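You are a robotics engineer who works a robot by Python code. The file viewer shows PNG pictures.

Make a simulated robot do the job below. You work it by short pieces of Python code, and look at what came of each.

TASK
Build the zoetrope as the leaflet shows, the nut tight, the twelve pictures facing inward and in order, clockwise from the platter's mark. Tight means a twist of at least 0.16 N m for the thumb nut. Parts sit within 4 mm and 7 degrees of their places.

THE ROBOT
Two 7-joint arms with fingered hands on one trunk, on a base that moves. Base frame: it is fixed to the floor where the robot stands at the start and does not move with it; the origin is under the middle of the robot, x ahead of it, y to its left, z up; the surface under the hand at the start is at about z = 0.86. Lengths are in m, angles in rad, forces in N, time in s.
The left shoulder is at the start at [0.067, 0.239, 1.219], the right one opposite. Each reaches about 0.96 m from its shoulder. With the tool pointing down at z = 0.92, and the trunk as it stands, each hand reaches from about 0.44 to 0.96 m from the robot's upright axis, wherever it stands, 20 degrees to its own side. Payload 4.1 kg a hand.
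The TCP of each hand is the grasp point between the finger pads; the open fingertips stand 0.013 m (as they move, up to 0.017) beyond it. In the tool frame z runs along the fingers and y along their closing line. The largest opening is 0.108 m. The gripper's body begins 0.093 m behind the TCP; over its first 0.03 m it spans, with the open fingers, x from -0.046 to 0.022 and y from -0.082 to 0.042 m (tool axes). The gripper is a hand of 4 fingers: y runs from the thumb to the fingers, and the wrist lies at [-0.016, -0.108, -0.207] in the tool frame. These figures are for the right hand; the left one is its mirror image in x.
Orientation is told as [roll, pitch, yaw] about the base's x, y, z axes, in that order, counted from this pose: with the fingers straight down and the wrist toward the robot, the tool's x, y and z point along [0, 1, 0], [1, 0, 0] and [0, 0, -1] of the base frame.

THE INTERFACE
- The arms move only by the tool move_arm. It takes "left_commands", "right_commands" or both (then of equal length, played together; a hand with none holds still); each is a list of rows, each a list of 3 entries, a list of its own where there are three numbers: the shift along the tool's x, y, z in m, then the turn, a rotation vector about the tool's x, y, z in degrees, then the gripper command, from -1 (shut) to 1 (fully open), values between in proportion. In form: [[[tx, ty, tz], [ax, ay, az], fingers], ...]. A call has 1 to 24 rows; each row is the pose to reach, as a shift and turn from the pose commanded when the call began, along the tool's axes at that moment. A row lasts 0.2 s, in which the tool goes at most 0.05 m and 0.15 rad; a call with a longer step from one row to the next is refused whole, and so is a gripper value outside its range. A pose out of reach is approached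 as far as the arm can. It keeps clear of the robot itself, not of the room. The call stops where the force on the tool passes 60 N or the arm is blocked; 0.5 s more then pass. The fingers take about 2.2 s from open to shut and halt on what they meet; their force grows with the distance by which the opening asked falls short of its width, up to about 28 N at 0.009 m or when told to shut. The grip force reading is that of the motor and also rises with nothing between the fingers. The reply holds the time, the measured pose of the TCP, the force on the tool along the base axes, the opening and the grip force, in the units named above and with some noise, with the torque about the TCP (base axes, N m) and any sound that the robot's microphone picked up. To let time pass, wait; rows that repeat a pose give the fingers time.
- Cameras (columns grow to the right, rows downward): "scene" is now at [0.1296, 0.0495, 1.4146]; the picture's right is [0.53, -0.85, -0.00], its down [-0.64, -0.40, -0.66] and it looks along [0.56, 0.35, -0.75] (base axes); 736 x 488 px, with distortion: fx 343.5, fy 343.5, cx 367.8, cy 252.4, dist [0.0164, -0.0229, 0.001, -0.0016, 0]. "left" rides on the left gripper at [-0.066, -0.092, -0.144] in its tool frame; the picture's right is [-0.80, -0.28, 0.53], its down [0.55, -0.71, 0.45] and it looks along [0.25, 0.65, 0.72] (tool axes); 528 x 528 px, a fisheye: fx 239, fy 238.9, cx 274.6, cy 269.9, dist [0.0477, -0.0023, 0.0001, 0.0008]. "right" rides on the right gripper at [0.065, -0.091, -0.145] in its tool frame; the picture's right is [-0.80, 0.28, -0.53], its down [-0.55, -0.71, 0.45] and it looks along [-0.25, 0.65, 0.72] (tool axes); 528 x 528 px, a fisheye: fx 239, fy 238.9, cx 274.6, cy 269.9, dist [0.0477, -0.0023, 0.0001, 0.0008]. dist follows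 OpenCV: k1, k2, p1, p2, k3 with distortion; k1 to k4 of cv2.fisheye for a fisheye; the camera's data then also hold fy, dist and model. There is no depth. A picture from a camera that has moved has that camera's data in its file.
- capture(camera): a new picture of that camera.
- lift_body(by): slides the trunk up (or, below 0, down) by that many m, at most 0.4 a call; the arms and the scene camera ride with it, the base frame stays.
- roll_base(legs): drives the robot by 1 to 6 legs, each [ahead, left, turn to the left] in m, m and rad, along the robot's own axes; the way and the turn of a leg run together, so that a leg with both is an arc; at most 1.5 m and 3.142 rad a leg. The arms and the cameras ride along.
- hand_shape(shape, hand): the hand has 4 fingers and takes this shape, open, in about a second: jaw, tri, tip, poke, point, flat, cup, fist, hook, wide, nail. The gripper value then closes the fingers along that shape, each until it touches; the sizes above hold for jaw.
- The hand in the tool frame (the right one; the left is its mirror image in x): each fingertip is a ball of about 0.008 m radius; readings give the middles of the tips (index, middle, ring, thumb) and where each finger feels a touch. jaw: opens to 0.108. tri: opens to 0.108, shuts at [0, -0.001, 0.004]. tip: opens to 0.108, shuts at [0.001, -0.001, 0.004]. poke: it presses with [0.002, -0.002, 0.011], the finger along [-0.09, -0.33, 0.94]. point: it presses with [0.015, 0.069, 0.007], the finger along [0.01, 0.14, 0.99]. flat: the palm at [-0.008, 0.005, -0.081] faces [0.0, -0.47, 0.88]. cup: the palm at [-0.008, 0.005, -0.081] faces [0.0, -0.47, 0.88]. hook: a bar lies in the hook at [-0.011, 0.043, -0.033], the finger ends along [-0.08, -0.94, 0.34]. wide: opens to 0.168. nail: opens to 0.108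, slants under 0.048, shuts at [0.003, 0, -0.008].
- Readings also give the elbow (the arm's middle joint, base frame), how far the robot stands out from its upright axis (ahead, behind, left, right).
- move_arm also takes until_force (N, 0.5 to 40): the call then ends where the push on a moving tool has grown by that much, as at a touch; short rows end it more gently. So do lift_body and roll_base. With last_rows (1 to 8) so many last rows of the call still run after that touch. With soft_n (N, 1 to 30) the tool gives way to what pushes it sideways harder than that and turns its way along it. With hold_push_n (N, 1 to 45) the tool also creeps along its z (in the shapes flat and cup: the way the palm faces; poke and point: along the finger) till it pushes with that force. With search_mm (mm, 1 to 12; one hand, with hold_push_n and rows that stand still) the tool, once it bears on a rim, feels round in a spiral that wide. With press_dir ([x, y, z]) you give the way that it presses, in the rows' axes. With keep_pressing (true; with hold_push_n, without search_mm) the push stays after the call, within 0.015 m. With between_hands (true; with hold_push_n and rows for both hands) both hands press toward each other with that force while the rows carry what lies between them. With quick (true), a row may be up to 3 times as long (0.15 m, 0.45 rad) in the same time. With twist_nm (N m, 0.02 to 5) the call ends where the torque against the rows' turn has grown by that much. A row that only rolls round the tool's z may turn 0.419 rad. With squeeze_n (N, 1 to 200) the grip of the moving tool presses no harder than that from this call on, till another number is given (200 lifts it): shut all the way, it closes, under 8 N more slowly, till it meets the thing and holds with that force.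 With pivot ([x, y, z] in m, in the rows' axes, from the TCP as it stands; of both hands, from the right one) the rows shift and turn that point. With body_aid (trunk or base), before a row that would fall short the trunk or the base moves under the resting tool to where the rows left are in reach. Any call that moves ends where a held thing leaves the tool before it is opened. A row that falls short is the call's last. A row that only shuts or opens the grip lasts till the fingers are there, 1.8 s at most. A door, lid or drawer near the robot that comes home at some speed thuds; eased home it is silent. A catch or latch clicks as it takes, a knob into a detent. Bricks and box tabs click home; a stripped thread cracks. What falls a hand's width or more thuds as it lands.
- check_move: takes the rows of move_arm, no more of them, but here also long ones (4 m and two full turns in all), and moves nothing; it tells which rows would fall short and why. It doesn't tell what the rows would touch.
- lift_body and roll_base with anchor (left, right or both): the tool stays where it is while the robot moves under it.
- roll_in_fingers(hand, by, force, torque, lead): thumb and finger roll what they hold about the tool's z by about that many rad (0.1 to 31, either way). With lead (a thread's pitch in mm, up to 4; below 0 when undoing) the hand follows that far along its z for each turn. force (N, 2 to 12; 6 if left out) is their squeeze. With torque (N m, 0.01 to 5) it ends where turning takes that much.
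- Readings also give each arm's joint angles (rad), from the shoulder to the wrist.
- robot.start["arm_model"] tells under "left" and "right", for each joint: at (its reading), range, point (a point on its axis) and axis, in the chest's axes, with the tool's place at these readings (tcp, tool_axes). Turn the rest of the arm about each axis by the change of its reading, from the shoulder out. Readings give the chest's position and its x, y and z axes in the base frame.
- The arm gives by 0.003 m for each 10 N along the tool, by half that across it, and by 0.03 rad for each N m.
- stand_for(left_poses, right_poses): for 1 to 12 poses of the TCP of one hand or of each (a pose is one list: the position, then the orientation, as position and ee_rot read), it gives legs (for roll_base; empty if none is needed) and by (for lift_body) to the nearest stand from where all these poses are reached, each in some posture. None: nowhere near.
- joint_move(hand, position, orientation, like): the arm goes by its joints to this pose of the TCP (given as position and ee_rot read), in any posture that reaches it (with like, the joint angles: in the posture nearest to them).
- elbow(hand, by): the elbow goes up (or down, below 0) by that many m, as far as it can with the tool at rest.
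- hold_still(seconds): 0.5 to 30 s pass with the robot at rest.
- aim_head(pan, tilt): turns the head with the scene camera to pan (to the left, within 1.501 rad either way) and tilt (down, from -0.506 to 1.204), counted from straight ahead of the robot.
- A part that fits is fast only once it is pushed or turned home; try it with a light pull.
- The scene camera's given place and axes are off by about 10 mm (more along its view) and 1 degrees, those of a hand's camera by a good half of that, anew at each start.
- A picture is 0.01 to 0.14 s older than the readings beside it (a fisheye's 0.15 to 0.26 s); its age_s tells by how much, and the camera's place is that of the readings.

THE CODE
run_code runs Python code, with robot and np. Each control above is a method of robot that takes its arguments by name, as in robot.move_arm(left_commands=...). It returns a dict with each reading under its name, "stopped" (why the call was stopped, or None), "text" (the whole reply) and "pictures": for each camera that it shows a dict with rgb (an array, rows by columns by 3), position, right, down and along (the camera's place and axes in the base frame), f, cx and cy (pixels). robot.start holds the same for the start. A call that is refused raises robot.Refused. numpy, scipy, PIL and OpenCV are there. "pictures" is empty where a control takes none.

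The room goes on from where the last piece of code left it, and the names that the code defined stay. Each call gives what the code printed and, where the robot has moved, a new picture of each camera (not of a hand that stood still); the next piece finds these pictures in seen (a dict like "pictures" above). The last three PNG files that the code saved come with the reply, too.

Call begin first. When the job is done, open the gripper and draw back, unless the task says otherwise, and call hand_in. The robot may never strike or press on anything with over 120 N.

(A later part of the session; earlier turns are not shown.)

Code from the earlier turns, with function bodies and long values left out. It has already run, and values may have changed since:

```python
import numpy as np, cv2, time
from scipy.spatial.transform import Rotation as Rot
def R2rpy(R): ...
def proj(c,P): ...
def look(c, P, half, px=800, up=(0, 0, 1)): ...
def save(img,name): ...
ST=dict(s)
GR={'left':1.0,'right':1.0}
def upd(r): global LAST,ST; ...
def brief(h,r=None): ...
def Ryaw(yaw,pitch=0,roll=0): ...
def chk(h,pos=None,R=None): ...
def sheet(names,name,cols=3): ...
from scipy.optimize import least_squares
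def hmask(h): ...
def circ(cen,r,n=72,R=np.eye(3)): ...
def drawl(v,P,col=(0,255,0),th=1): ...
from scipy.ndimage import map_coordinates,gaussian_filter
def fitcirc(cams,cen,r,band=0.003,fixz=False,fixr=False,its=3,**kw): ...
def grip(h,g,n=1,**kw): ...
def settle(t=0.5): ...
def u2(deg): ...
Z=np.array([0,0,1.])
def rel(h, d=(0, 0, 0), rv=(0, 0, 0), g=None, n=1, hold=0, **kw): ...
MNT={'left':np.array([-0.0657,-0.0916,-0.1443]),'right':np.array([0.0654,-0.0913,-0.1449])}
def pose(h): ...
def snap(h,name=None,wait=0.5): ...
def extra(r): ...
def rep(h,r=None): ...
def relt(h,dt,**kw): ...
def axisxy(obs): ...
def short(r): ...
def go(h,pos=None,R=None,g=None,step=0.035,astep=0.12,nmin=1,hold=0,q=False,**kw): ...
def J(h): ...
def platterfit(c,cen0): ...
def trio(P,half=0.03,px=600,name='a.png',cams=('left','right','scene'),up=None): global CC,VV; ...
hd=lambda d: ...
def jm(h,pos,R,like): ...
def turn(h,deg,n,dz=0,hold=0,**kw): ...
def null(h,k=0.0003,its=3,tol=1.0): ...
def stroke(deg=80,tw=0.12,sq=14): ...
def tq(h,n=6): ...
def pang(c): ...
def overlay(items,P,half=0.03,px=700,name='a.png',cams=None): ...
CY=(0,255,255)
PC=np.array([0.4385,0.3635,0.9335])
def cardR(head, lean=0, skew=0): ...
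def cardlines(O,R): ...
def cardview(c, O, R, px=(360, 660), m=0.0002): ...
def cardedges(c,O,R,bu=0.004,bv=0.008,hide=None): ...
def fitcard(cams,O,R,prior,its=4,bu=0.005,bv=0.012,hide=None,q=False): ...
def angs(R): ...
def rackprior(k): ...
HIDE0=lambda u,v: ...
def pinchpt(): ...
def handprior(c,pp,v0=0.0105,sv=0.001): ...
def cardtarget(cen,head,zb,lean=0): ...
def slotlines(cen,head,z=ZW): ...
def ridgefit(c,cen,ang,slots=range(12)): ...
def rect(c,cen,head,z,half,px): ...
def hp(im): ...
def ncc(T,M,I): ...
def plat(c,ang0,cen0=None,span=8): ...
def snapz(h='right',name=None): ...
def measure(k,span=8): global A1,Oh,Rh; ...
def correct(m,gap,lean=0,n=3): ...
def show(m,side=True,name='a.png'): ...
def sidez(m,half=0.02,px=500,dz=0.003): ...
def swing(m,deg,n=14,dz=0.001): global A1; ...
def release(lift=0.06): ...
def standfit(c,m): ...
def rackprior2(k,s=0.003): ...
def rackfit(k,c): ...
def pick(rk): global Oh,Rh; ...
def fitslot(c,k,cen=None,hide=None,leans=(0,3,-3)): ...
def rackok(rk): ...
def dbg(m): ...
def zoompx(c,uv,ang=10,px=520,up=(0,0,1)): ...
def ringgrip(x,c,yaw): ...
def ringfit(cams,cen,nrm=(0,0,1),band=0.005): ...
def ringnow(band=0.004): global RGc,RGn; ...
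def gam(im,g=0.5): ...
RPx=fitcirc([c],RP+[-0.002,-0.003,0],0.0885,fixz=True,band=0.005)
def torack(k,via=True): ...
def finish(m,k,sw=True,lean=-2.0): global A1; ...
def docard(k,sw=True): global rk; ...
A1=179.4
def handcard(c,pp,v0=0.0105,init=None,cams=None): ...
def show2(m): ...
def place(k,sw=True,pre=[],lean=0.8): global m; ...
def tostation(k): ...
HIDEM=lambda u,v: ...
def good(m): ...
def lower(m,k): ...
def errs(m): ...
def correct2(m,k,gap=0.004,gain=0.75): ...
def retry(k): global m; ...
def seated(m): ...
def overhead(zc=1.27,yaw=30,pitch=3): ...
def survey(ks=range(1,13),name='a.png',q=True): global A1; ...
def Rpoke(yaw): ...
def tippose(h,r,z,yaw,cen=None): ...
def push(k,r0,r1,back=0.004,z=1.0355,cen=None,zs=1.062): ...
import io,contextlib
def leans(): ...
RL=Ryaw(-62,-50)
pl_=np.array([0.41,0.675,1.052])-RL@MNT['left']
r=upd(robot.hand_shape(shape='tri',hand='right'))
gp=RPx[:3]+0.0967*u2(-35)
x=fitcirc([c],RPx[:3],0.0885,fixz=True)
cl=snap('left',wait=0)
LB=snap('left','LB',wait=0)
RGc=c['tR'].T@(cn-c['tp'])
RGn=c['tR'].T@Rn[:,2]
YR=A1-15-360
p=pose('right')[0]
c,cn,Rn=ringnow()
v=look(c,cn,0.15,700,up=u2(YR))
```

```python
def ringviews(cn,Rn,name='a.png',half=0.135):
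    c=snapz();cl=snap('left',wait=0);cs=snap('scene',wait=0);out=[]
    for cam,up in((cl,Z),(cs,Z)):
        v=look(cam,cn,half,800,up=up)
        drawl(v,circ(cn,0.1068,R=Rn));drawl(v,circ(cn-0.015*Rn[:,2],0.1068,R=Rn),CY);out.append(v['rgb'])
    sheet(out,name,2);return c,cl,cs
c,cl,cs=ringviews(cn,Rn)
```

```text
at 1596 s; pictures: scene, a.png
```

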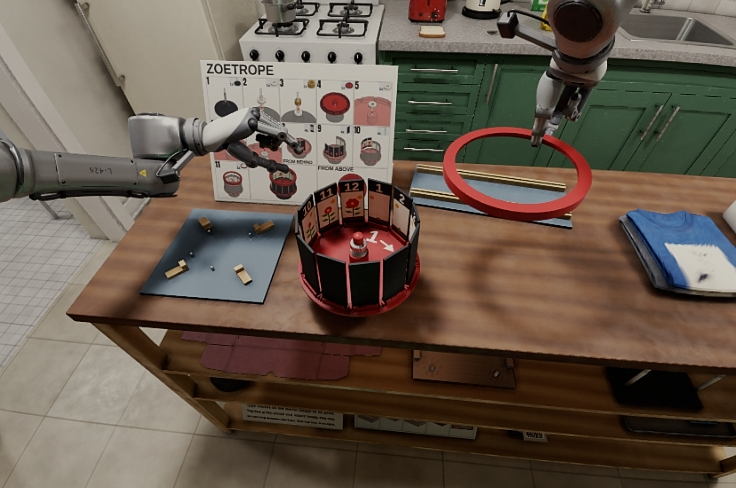

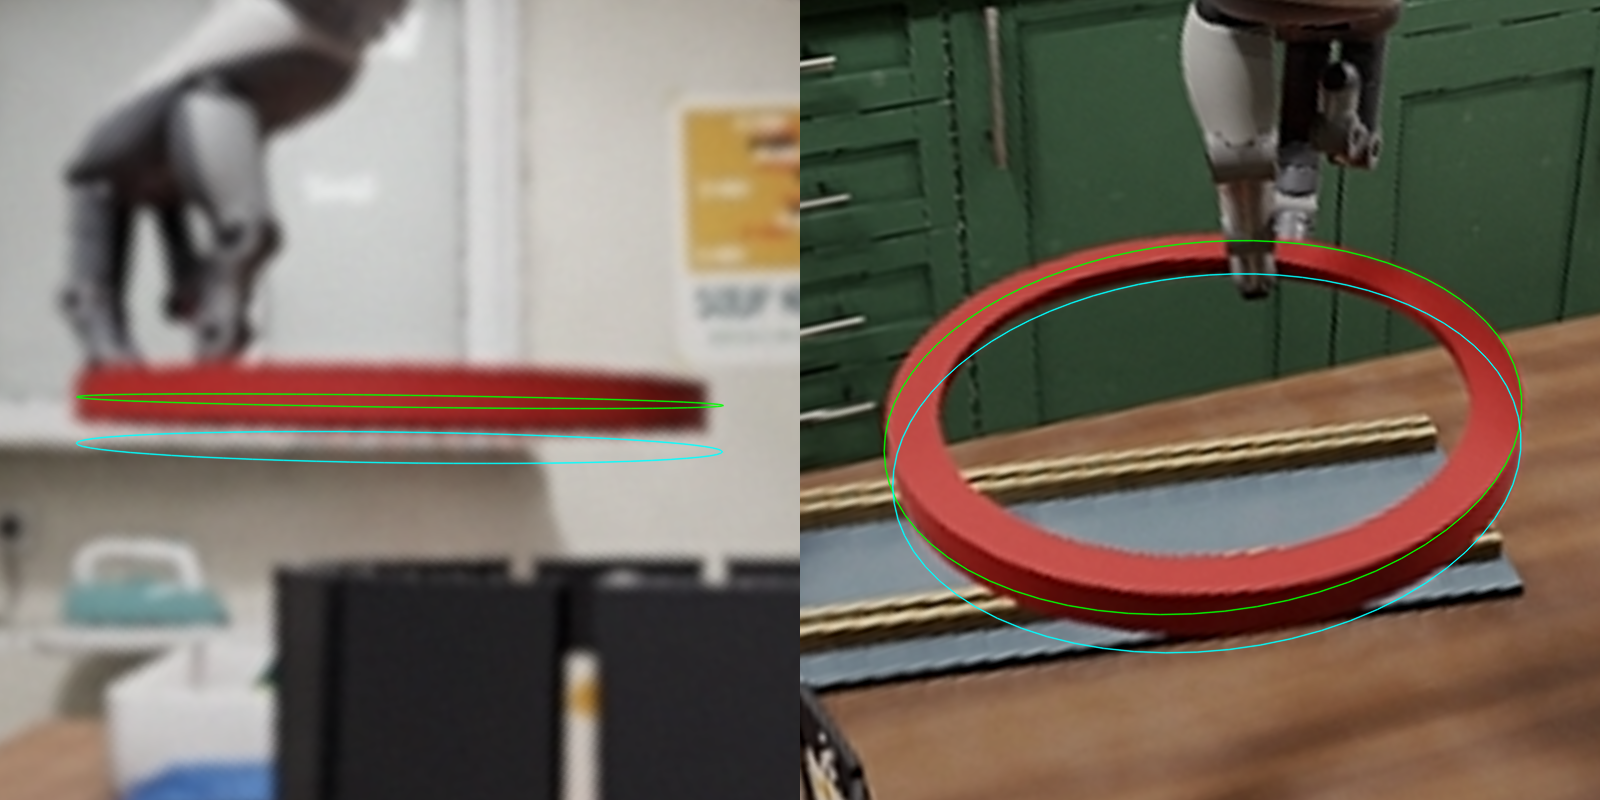

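```python
RO,RI,RHT=0.1068,0.0885,0.015
def ringedges(c,cn,Rn,band):
    img=c['rgb'].astype(float);g=img@[1,-2,1.];g=g/(img[...,0]+60)*200
    mk=hmask(c['hand']) if c['hand'] in('left','right') else None;out=[]
    for r,dz,sr,sz in[(RO,0,1,1),(RO,-RHT,1,-1),(RI,0,-1,1)]:
        for a in np.radians(np.arange(0,360,4)):
            u=Rn@[np.cos(a),np.sin(a),0];t=Rn@[-np.sin(a),np.cos(a),0];P=cn+r*u+dz*Rn[:,2];v=P-c['position'];v/=np.linalg.norm(v)
            n1=sr*u;n2=sz*Rn[:,2]
            if (n1@v)*(n2@v)>=0: continue
            if sr<0 and n2@v>-0.25: continue
            n=np.cross(t,v);n/=np.linalg.norm(n)
            if n@(n1+n2)<0: n=-n
            ts=np.linspace(-band,band,41);uv=proj(c,P+ts[:,None]*n)
            if uv.min()<2 or uv[:,0].max()>g.shape[1]-3 or uv[:,1].max()>g.shape[0]-3: continue
            if mk is not None and mk[uv[:,1].astype(int),uv[:,0].astype(int)].min()==0: continue
            L=np.linalg.norm(uv[-1]-uv[0])/40;p=map_coordinates(g,[uv[:,1],uv[:,0]],order=1)
            d=-np.gradient(gaussian_filter(p,0.6/L,mode='nearest'))/L;k=d.argmax()
            if k<2 or k>38 or d[k]<8: continue
            out.append((P+ts[k]*n-c['position'],a,r,dz,n))
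    return out
def ringmv(cams,cn,Rn,bands=(0.008,0.005,0.003),so=(0.0003,0.001,0.004)):
    for band in bands:
        E=[ringedges(c,cn,Rn,band) for c in cams]
        def un(x): return cn+x[:3]*0.001,Rot.from_rotvec(np.radians([x[3],x[4],0])).as_matrix()@Rn
        def f(x):
            c2,R2=un(x);o=[]
            for i,(c,e) in enumerate(zip(cams,E)):
                if not e: continue
                D=np.array([q[0] for q in e]);a=np.array([q[1] for q in e]);r=np.array([q[2] for q in e]);dz=np.array([q[3] for q in e]);N=np.array([q[4] for q in e])
                P=c2+np.c_[r*np.cos(a),r*np.sin(a),dz]@R2.T-c['position']-x[5+3*i:8+3*i]*0.001
                res=((P-D)*N).sum(1)/np.linalg.norm(D,axis=1)*c['f']/0.5;o.append(np.sign(res)*np.sqrt(2*np.log1p(res**2/2)))
            for i in range(len(cams)): o.append(x[5+3*i:8+3*i]*0.001/so[i]*3)
            return np.concatenate(o)
        o=least_squares(f,np.zeros(5+3*len(cams)));cn,Rn=un(o.x)
    print('ring',cn,'tilt deg (x,y of normal)',np.degrees(Rn[:2,2]).round(2),'n',[len(e) for e in E],'med',np.median(np.abs(o.fun)).round(2),'offs',o.x[5:].round(1))
    return cn,Rn
def ringnow2(bands=(0.008,0.005,0.003),view=True):
    global RGc,RGn
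    c=snapz();cl=snap('left',wait=0);cs=snap('scene',wait=0)
    cn=c['tp']+c['tR']@RGc;Rn=Rot.align_vectors([c['tR']@RGn],[[0,0,1]])[0].as_matrix()
    cn,Rn=ringmv([c,cl,cs],cn,Rn,bands)
    RGc=c['tR'].T@(cn-c['tp']);RGn=c['tR'].T@Rn[:,2];print('in hand',RGc,'sag %.1f roll %.1f'%(np.degrees(np.arcsin(-RGn[1])),np.degrees(np.arcsin(RGn[0]))),'w',ST['right_gripper_width'])
    out=[]
    for cam,up in((c,u2(YR)),(cl,Z),(cs,Z)):
        v=look(cam,cn,0.135,620,up=up)
        drawl(v,circ(cn,RO,R=Rn));drawl(v,circ(cn-RHT*Rn[:,2],RO,R=Rn),CY);drawl(v,circ(cn,RI,R=Rn));out.append(v['rgb'])
    if view: sheet(out,'a.png',3)
    return dict(c=c,cl=cl,cs=cs,cn=cn,Rn=Rn)
RGc=np.array([0.0,-0.097,0.006]);RGn=np.array([0,-0.07,-0.9975])
g_=ringnow2();g_=ringnow2()
```

```text
ring [0.5783 0.1638 1.0986] tilt deg (x,y of normal) [-1.97  2.23] n [37, 79, 128] med 0.41 offs [ 0.   0.   0.1  0.   0.  -0.7 -3.2 -0.4  0.1]
in hand [ 0.0028 -0.0978  0.0072] sag 5.8 roll 1.8 w 0.0139
ring [0.5783 0.1639 1.0982] tilt deg (x,y of normal) [-2.13  2.32] n [38, 80, 128] med 0.42 offs [ 0.   0.   0.1 -0.   0.  -0.6 -3.2 -0.4 -0. ]
in hand [ 0.0028 -0.0978  0.0077] sag 6.0 roll 1.8 w 0.0139
at 1597 s; pictures: scene, a.png
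```

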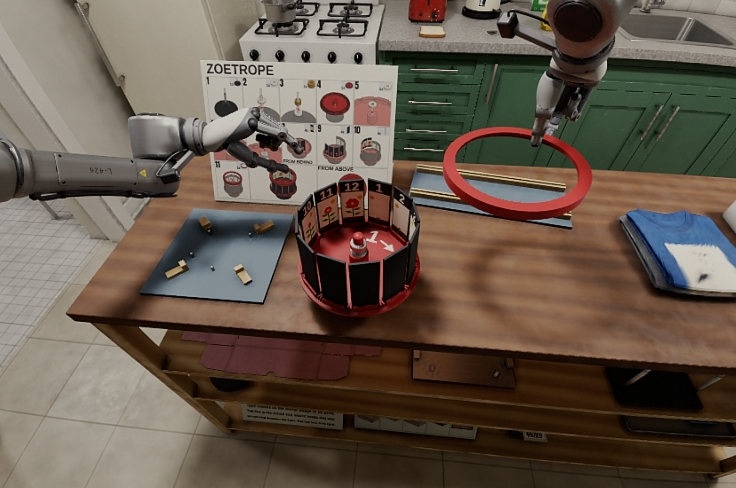

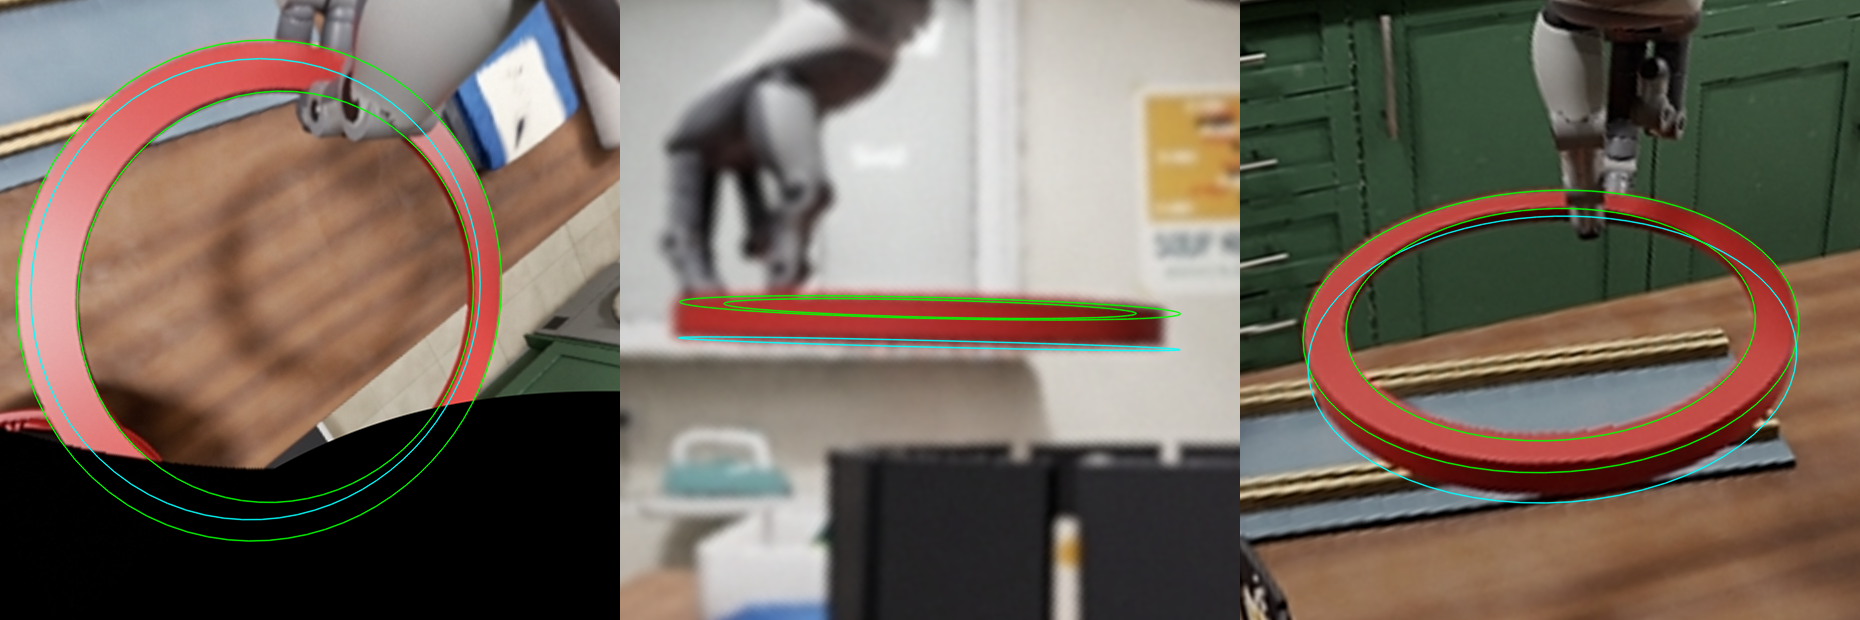

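```python
def ringpose(cen,z,yaw):
    R=Ryaw(yaw);R=Rot.align_vectors([[0,0,1]],[R@RGn])[0].as_matrix()@R
    # turn about the vertical so that the pinch lies at that heading from the centre
    d=-(R@RGc);dy=yaw-np.degrees(np.arctan2(d[1],d[0]));R=Rot.from_rotvec([0,0,np.radians(dy)]).as_matrix()@R
    return np.array([cen[0],cen[1],z])-R@RGc,R
p,R=ringpose(PC,1.10,YR);print(p,np.degrees(R2rpy(R)));chk('right',p,R)
go('right',p,R,step=0.015,astep=0.03);J('right')
g_=ringnow2();g_=ringnow2((0.004,0.003))
print(plat(g_['c'],A1))
```

```text
[0.5332 0.3378 1.0973] [  1.8342   6.028  -13.3965]
every row is in reach
right fingertips at the last pose, as now bent (base frame): [[0.548, 0.345, 1.091], [0.543, 0.327, 1.091], [0.529, 0.309, 1.166], [0.52, 0.341, 1.096]]
right t 1601.3 p [0.5321, 0.3382, 1.0971] rpy [  1.7   5.8 -13.4] F [-0.1, -0.4, -0.5] T [-0.02, -0.05, 0.02] w 0.0134 gf 16.4 stop None
right q [1.916, 0.621, -1.588, 1.506, -1.684, 1.489, -1.314] elbow [0.4444, 0.0097, 1.3919]
ring [0.4397 0.3646 1.0979] tilt deg (x,y of normal) [-0.51  0.65] n [38, 87, 112] med 0.55 offs [ 0.1 -0.   0.1 -0.5  0.1 -1.6 -0.8 -0.7  0.4]
in hand [ 0.0033 -0.0968  0.0098] sag 6.5 roll 2.4 w 0.0133
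ring [0.4398 0.3644 1.0977] tilt deg (x,y of normal) [-0.59  0.7 ] n [38, 87, 111] med 0.56 offs [ 0.1 -0.   0.1 -0.5  0.1 -1.5 -1.  -0.8  0.4]
in hand [ 0.0032 -0.0967  0.0101] sag 6.6 roll 2.4 w 0.0129
{'cn': array([0.4387, 0.3641]), 'an': np.float64(360.2591030347583), 'cm': array([0.439 , 0.3645]), 'am': np.float64(359.82925543850644), 'q': array([0.71, 0.95, 0.95])}
at 1602 s; pictures: scene, right, a.png
```

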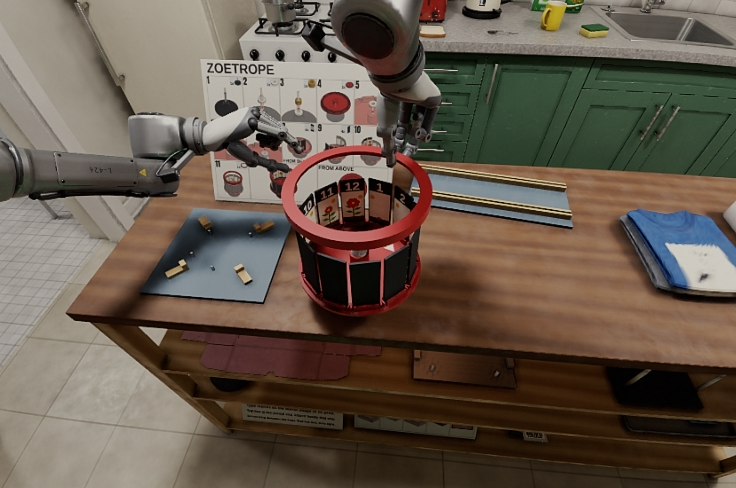

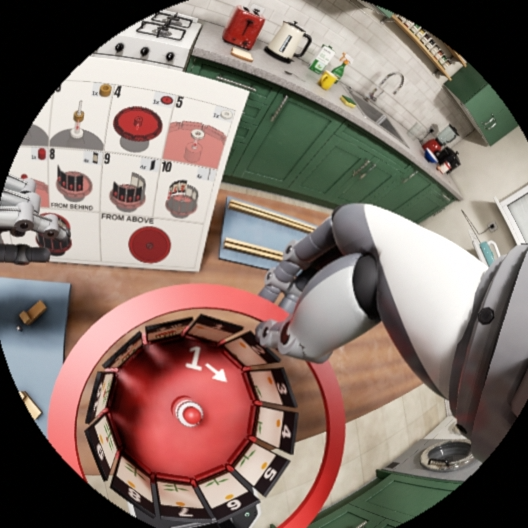

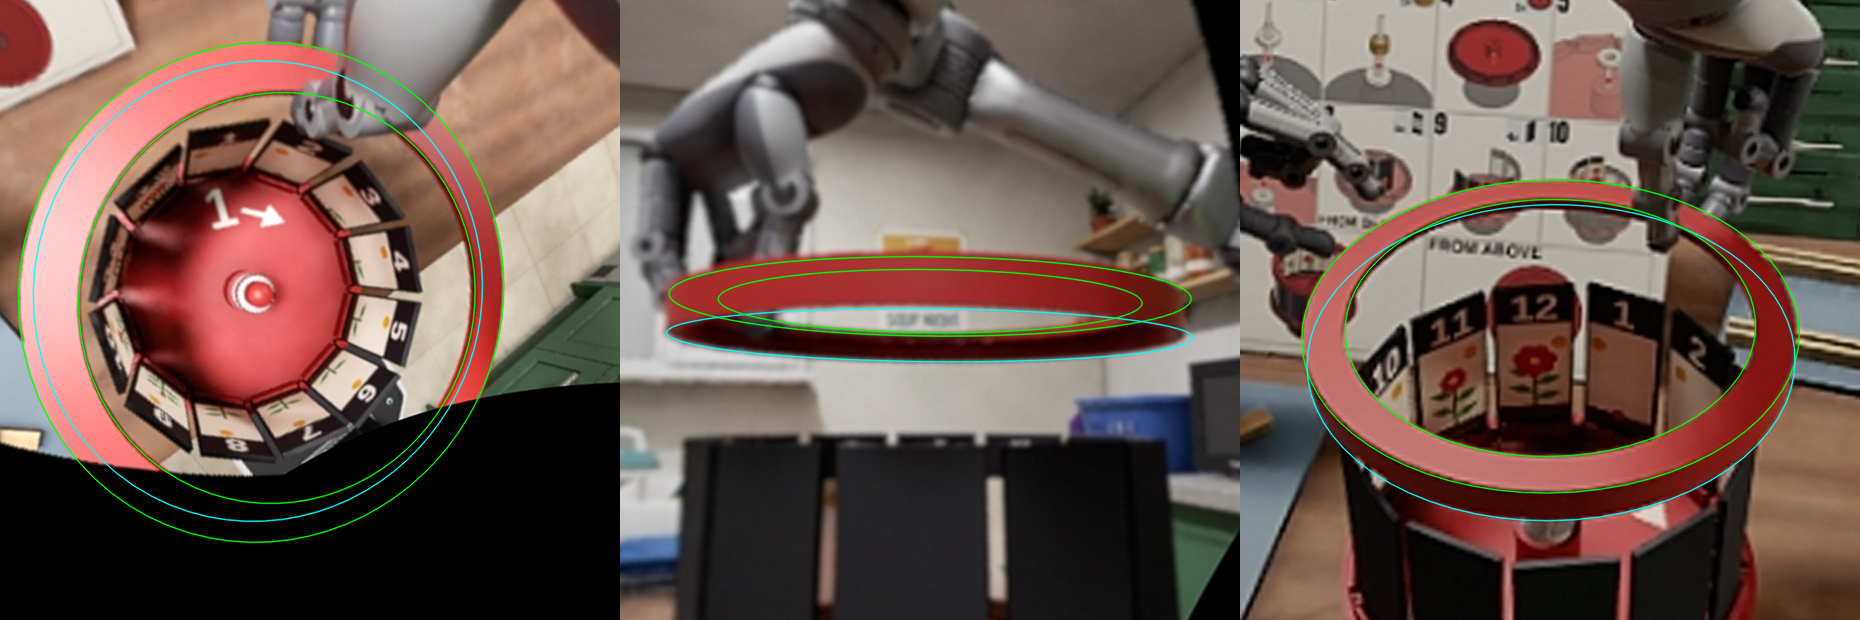

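```python
def ringmove(g_,cen,z,n=6,lev=1.0,**kw):
    cn,Rn,c=g_['cn'],g_['Rn'],g_['c'];rv=Rot.align_vectors([[0,0,1]],[Rn[:,2]])[0].as_rotvec()*lev;dR=Rot.from_rotvec(rv).as_matrix()
    d=np.array([cen[0],cen[1],z])+dR@(c['tp']-cn)-c['tp'];print('move',(d*1000).round(1),np.degrees(rv).round(1))
    return rel('right',d,np.degrees(rv),n=n,**kw)
pl=plat(g_['c'],A1);cen=0.5*(pl['cn']+pl['cm'])
ringmove(g_,cen+0.0004*u2(YR)[:2],1.062,n=8,lev=0.7)
g_=ringnow2((0.004,0.003,0.003));pl=plat(g_['c'],A1);cen=0.5*(pl['cn']+pl['cm']);print(pl,'err',((g_['cn'][:2]-cen)*1000).round(1))
v=look(g_['cl'],[PC[0],PC[1],1.04],0.125,1200)['rgb'][400:800];sheet([v],'b.png',1)
```

```text
move [ -0.5  -0.2 -36.6] [0.5 0.4 0. ]
ring [0.4394 0.3636 1.062 ] tilt deg (x,y of normal) [0.82 0.43] n [39, 61, 107] med 0.62 offs [ 0.   0.   0.  -0.2 -0.3 -0.2 -0.9 -1.   1.2]
in hand [ 0.0032 -0.0968  0.008 ] sag 5.4 roll 2.8 w 0.013
{'cn': array([0.4382, 0.3638]), 'an': np.float64(360.3294155347583), 'cm': array([0.4385, 0.3645]), 'am': np.float64(359.7902657172325), 'q': array([0.69, 0.96, 0.96])} err [ 1.1 -0.5]
at 1605 s; pictures: scene, right, a.png, b.png
```

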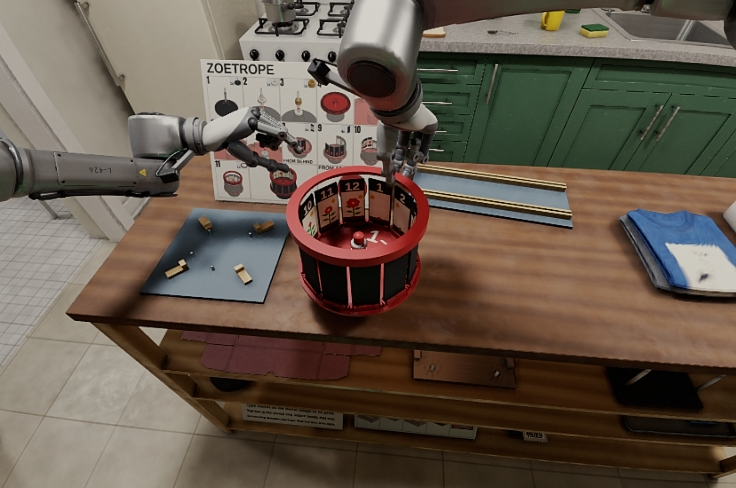

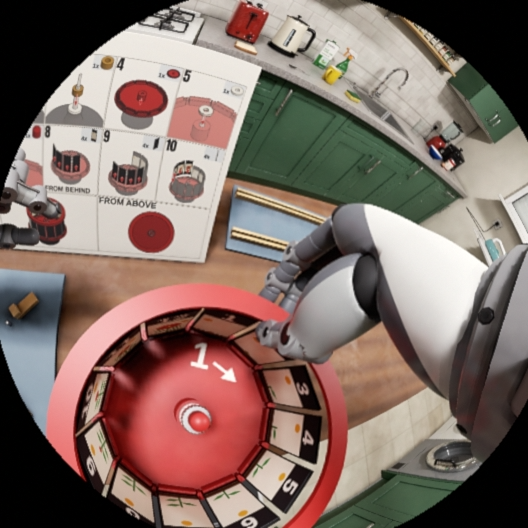

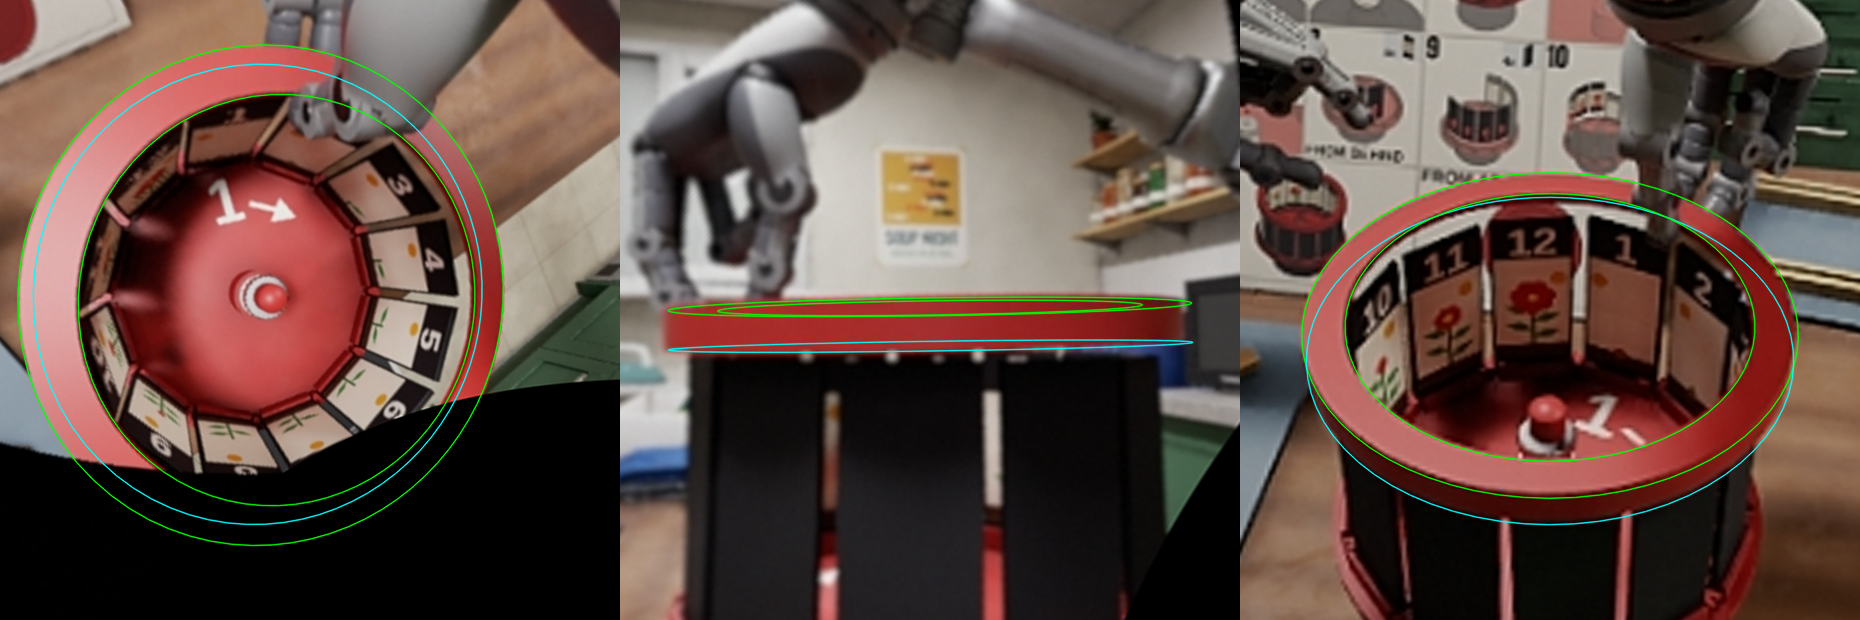

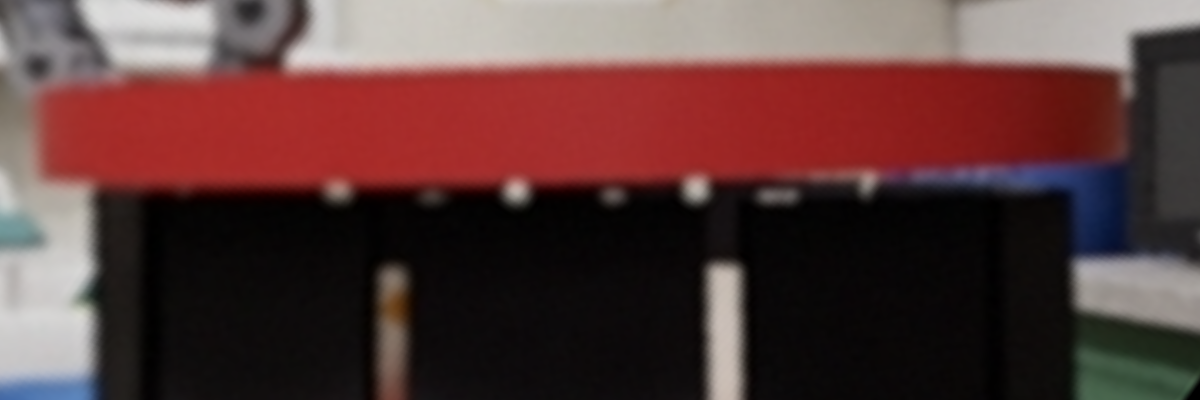

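```python
def side(name='b.png',wait=0.5):
    cl=snap('left',wait=wait);v=look(cl,[PC[0],PC[1],1.04],0.125,1200)['rgb'][450:800]
    v0=look(LB,[PC[0],PC[1],1.04],0.125,1200)['rgb'][540:700]
    save(gam(np.vstack([v,v0]),0.8),name)
rel('right',[-0.0008,0.0002,0],[0.3,-0.8,0],n=2)
r=rel('right',[0,0,-0.007],n=6,until_force=3);brief('right')
g_=ringnow2((0.004,0.003,0.003));pl=plat(g_['c'],A1);cen=0.5*(pl['cn']+pl['cm']);print(pl['am'],'err',((g_['cn'][:2]-cen)*1000).round(1))
side()
```

```text
right t 1607.5 p [0.5306, 0.3384, 1.0519] rpy [  2.5   5.8 -13.3] F [-0.6, -0.9, -1.1] T [-0.02, -0.07, -0.04] w 0.0131 gf 16.3 stop None
ring [0.4361 0.364  1.0516] tilt deg (x,y of normal) [-1.6   0.01] n [39, 60, 102] med 0.69 offs [ 0.   0.  -0.  -0.2 -0.4  0.1 -1.5 -1.1  1.3]
in hand [ 0.0034 -0.0972  0.0111] sag 7.4 roll 2.1 w 0.0129
359.7750013967398 err [-0.8  0.7]
at 1609 s; pictures: scene, right, a.png, b.png
```

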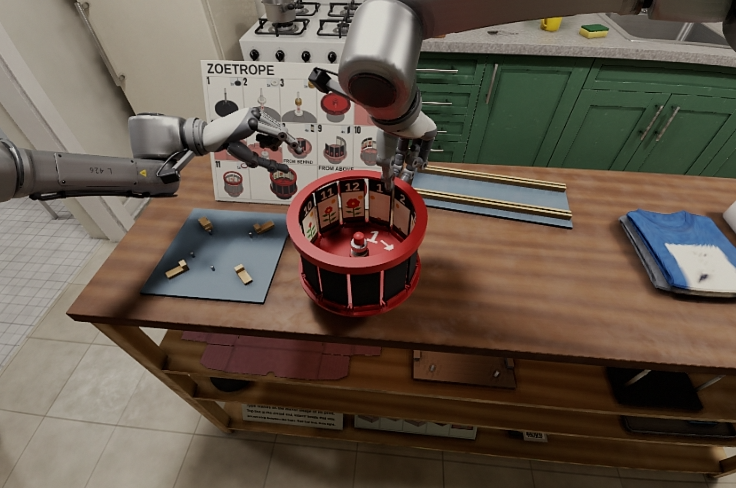

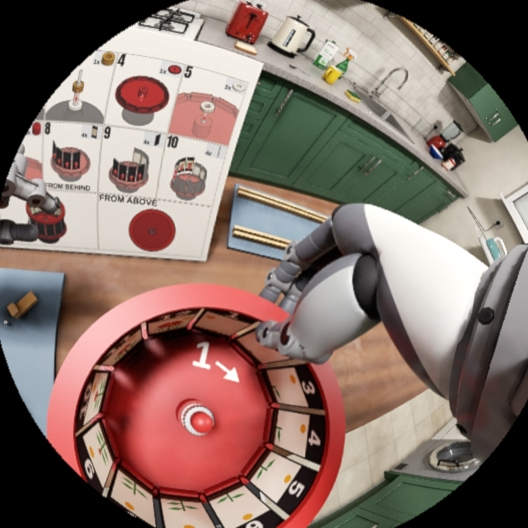

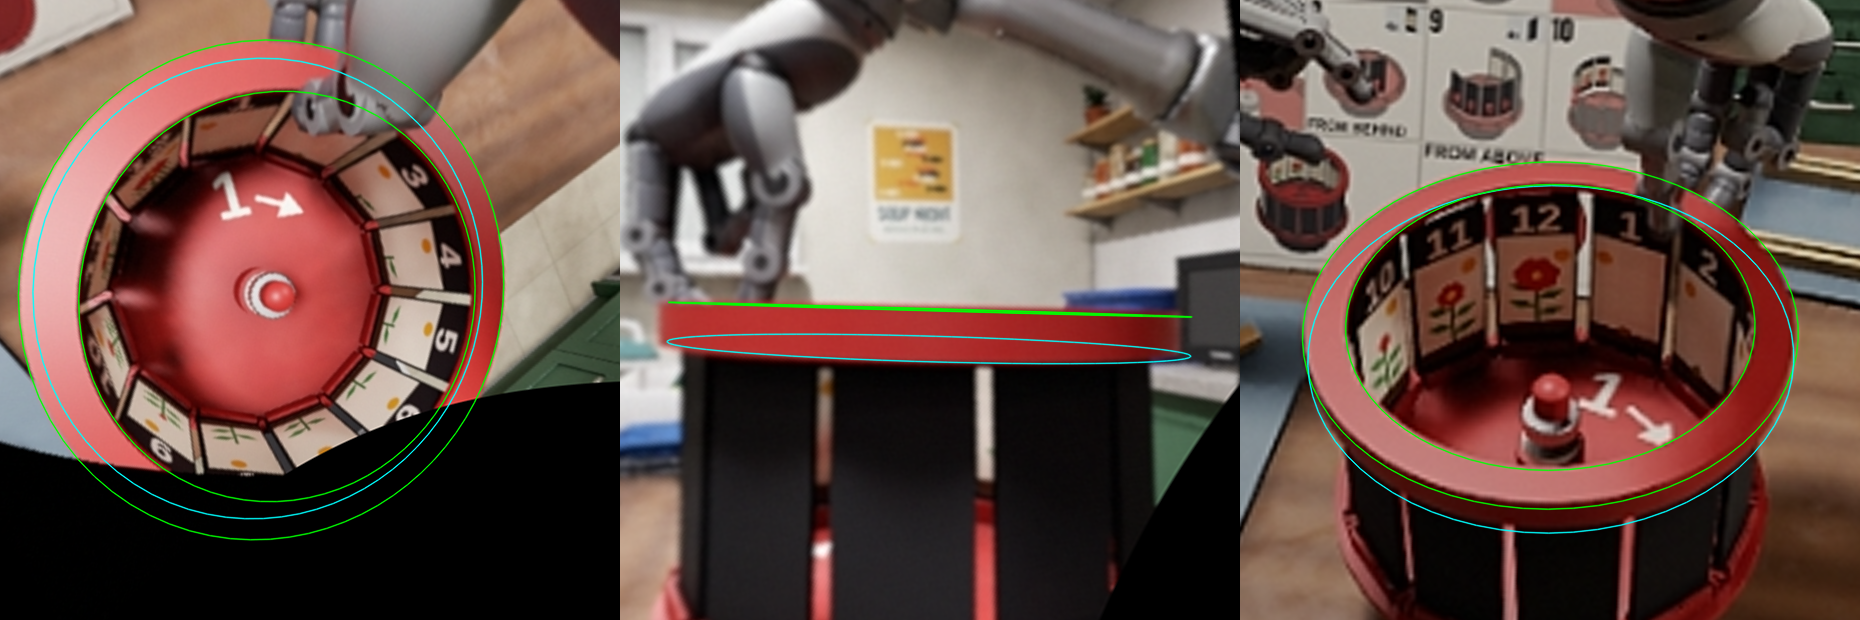

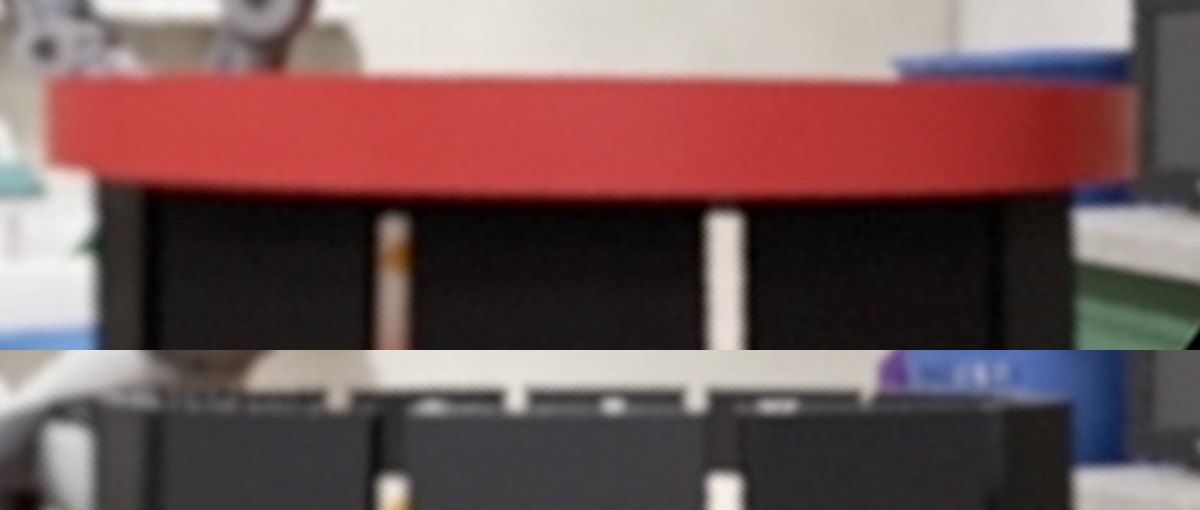

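```python
F0=np.array(settle(1.5)['right_contact_force']);T0=np.array(ST['right_torque']);print(F0,T0)
ims=[]
for i,dz in enumerate((0.004,0.0015,0.0015)):
    r=rel('right',[0.0005*(i==0),0,-dz],n=3,until_force=3);r2=settle(1.2)
    print(i,r['stopped'],r2['right_position'],(np.array(r2['right_contact_force'])-F0).round(1),(np.array(r2['right_torque'])-T0).round(2))
    cl=snap('left',wait=0);ims.append(look(cl,[PC[0],PC[1],1.04],0.125,1200)['rgb'][520:720])
    if r['stopped'] or r2['right_contact_force'][2]-F0[2]>0.9: break
ims.append(look(LB,[PC[0],PC[1],1.04],0.125,1200)['rgb'][520:720])
save(gam(np.vstack(ims),0.8),'b.png')
g_=ringnow2((0.004,0.003,0.003));pl=plat(g_['c'],A1);cen=0.5*(pl['cn']+pl['cm']);print(pl['am'],'err',((g_['cn'][:2]-cen)*1000).round(1))
```

```text
[-0.8 -0.7 -0.8] [-0.04 -0.09  0.01]
0 None [0.5307, 0.3393, 1.0478] [1.  1.1 0.1] [ 0.09  0.03 -0.02]
1 None [0.5293, 0.3385, 1.0474] [0.4 1.1 0.2] [ 0.06  0.04 -0.03]
2 None [0.5303, 0.3388, 1.0458] [ 1.3 -0.2  0.2] [ 0.04  0.06 -0.01]
ring [0.4362 0.3639 1.0465] tilt deg (x,y of normal) [-0.18  0.33] n [41, 76, 98] med 0.48 offs [ 0.  -0.   0.  -0.1  0.1 -0.4 -0.9 -0.4 -0.4]
in hand [ 0.0025 -0.097   0.0092] sag 6.1 roll 2.8 w 0.0128
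359.6725383884766 err [-0.7 -0. ]
at 1617 s; pictures: scene, right, b.png, a.png
```

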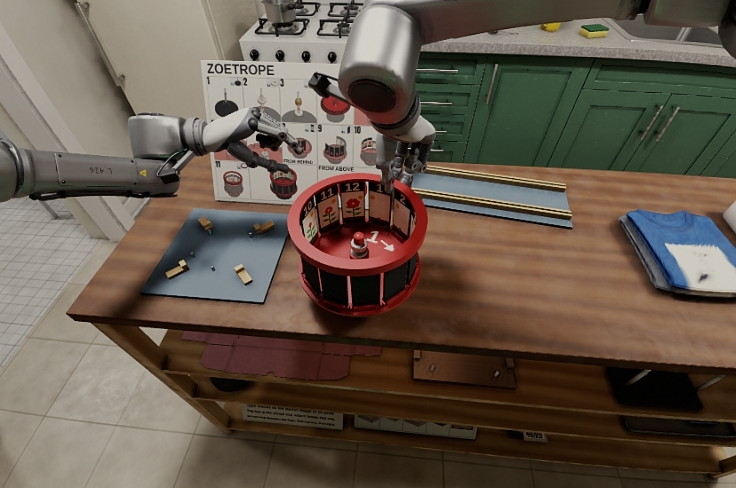

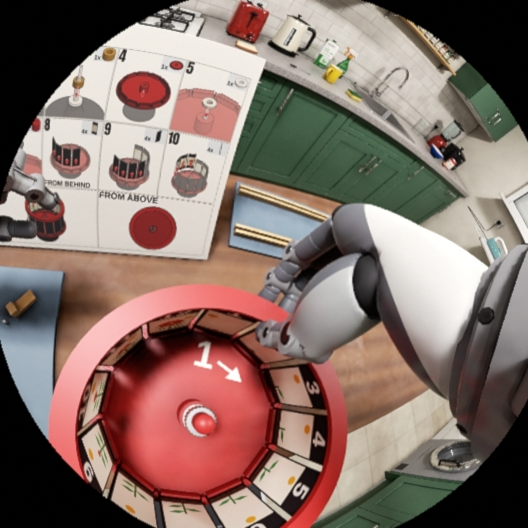

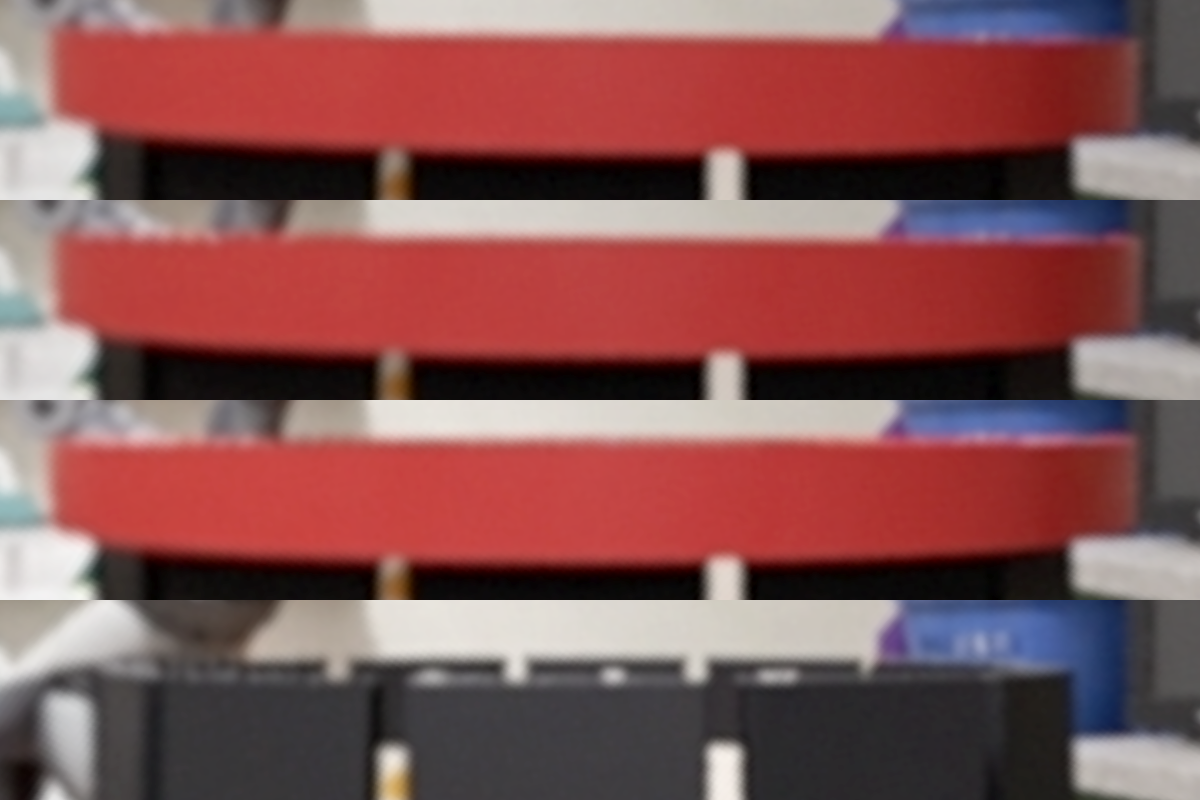

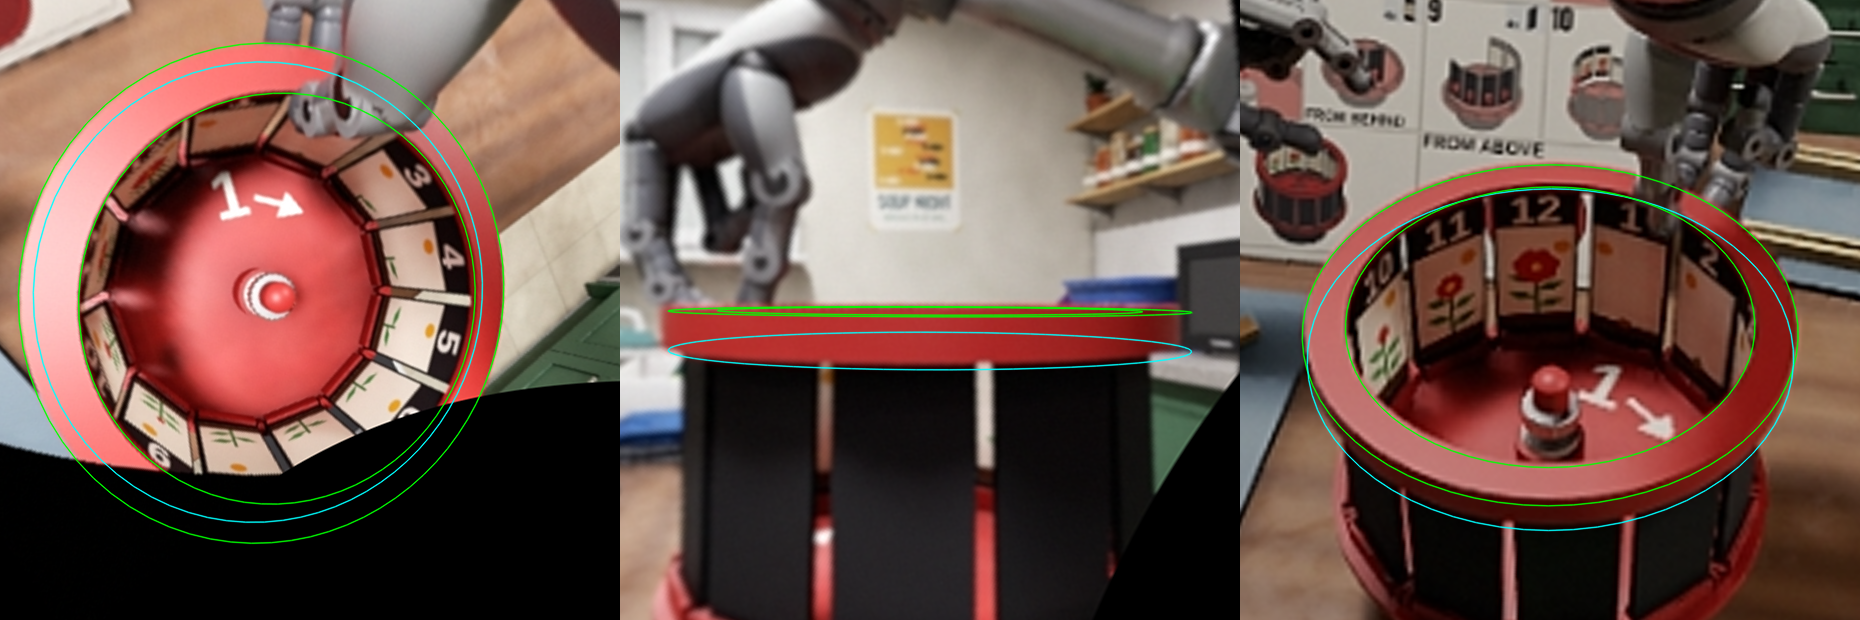

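```python
ims=[]
for i in range(3):
    r=rel('right',[0,0,-0.001],n=2,until_force=3);r2=settle(2.0)
    print(i,r['stopped'],r2['right_position'],(np.array(r2['right_contact_force'])).round(1),(np.array(r2['right_torque'])).round(2))
    cl=snap('left',wait=0);ims.append(look(cl,[PC[0],PC[1],1.04],0.125,1200)['rgb'][520:720])
    if r['stopped'] or r2['right_contact_force'][2]>0.1: break
ims.append(look(LB,[PC[0],PC[1],1.04],0.125,1200)['rgb'][520:720])
save(gam(np.vstack(ims),0.8),'b.png')
```

```text
0 None [0.5324, 0.3385, 1.0449] [-0.2  0.6  0.7] [-0.05 -0.04 -0.01]
at 1620 s; pictures: scene, b.png
```

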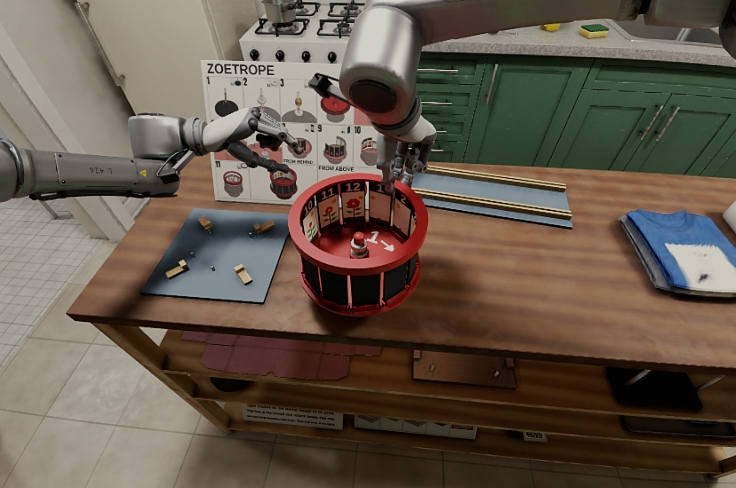

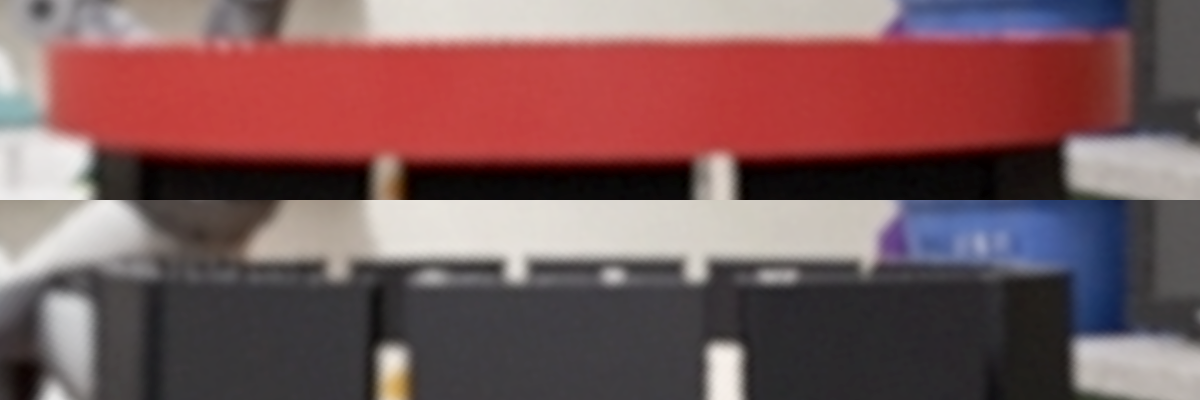

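```python
rel('right',[0,0,0.0006],n=1)
for g in(-0.72,-0.66,-0.58,-0.45):
    grip('right',g,1);settle(0.5);print(g,ST['right_gripper_width'],ST['right_gripper_force'],ST['right_touch'])
rel('right',[0,0,0.02],n=5);rel('right',[0,0,0.04],n=3)
side()
overhead(zc=1.28,pitch=10);c=snapz('right','F1');pl=plat(c,A1);cen=0.5*(pl['cn']+pl['cm']);print(pl)
cn,Rn=ringmv([c,snap('left',wait=0),snap('scene',wait=0)],np.array([*cen,1.0445]),np.eye(3),(0.005,0.003,0.003));print('ring off',((cn[:2]-cen)*1000).round(1))
sv=survey()
```

```text
-0.72 0.0151 0.1 [[0.0087, 0.0076, 0.004], [-0.01, 0.0082, 0.0044], None, [0.0004, -0.0082, 0.0019]]
-0.66 0.0205 0.0 [[0.0087, 0.0076, 0.004], [-0.01, 0.0082, 0.0044], None, [0.0004, -0.0082, 0.0019]]
-0.58 0.0233 0.1 [[0.0087, 0.0076, 0.004], [-0.01, 0.0082, 0.0044], None, [0.0004, -0.0082, 0.0019]]
-0.45 0.0297 0.0 [[0.0087, 0.0076, 0.004], [-0.01, 0.0082, 0.0044], None, [0.0004, -0.0082, 0.0019]]
{'cn': array([0.439 , 0.3644]), 'an': np.float64(359.5872280347583), 'cm': array([0.4385, 0.3645]), 'am': np.float64(359.58140779165126), 'q': array([0.73, 0.95, 0.97])}
ring [0.4389 0.3634 1.0475] tilt deg (x,y of normal) [-0.13  0.4 ] n [72, 77, 106] med 0.6 offs [ 0.  -0.  -0.  -0.   0.1  0.5  0.4 -0.5  0.2]
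ring off [ 0.2 -1. ]
A1 359.5 [0.4388 0.3644] [0.73 0.95 0.97] t 1631.7
1 h 360 lean 0.0 top 95.4 bot 95.4 [[12, 16, 11, 14]], 'med': 0.2, 'pr
2 h 330 lean -0.1 top 95.4 bot 95.7 [[16, 16, 11, 14]], 'med': 0.08, 'p
3 h 300 lean 0.2 top 95.2 bot 94.9 [[16, 16, 13, 14]], 'med': 0.25, 'p
4 h 270 lean 0.4 top 95.6 bot 94.9 [[16, 16, 14, 14]], 'med': 0.23, 'p
5 h 240 lean -1.3 top 92.7 bot 95.1 [[16, 16, 14, 14]], 'med': 0.17, 'p
6 h 210 lean -1.3 top 92.7 bot 95.2 [[16, 16, 14, 14]], 'med': 0.21, 'p
7 h 180 lean -2.6 top 90.5 bot 95.4 [[16, 16, 14, 14]], 'med': 0.15, 'p
8 h 150 lean -2.1 top 91.6 bot 95.5 [[16, 16, 14, 14]], 'med': 0.11, 'p
9 h 120 lean -1.5 top 92.5 bot 95.4 [[16, 16, 14, 14]], 'med': 0.11, 'p
10 h 90 lean -2.0 top 91.8 bot 95.6 [[16, 16, 12, 14]], 'med': 0.05, 'p
11 h 60 lean -2.5 top 91.2 bot 96.0 [[16, 16, 13, 14]], 'med': 0.17, 'p
12 h 30 lean 0.6 top 95.8 bot 94.8 [[15, 13, 7, 13]], 'med': 0.22, 'pr
at 1632 s; pictures: scene, right, b.png, a.png
```

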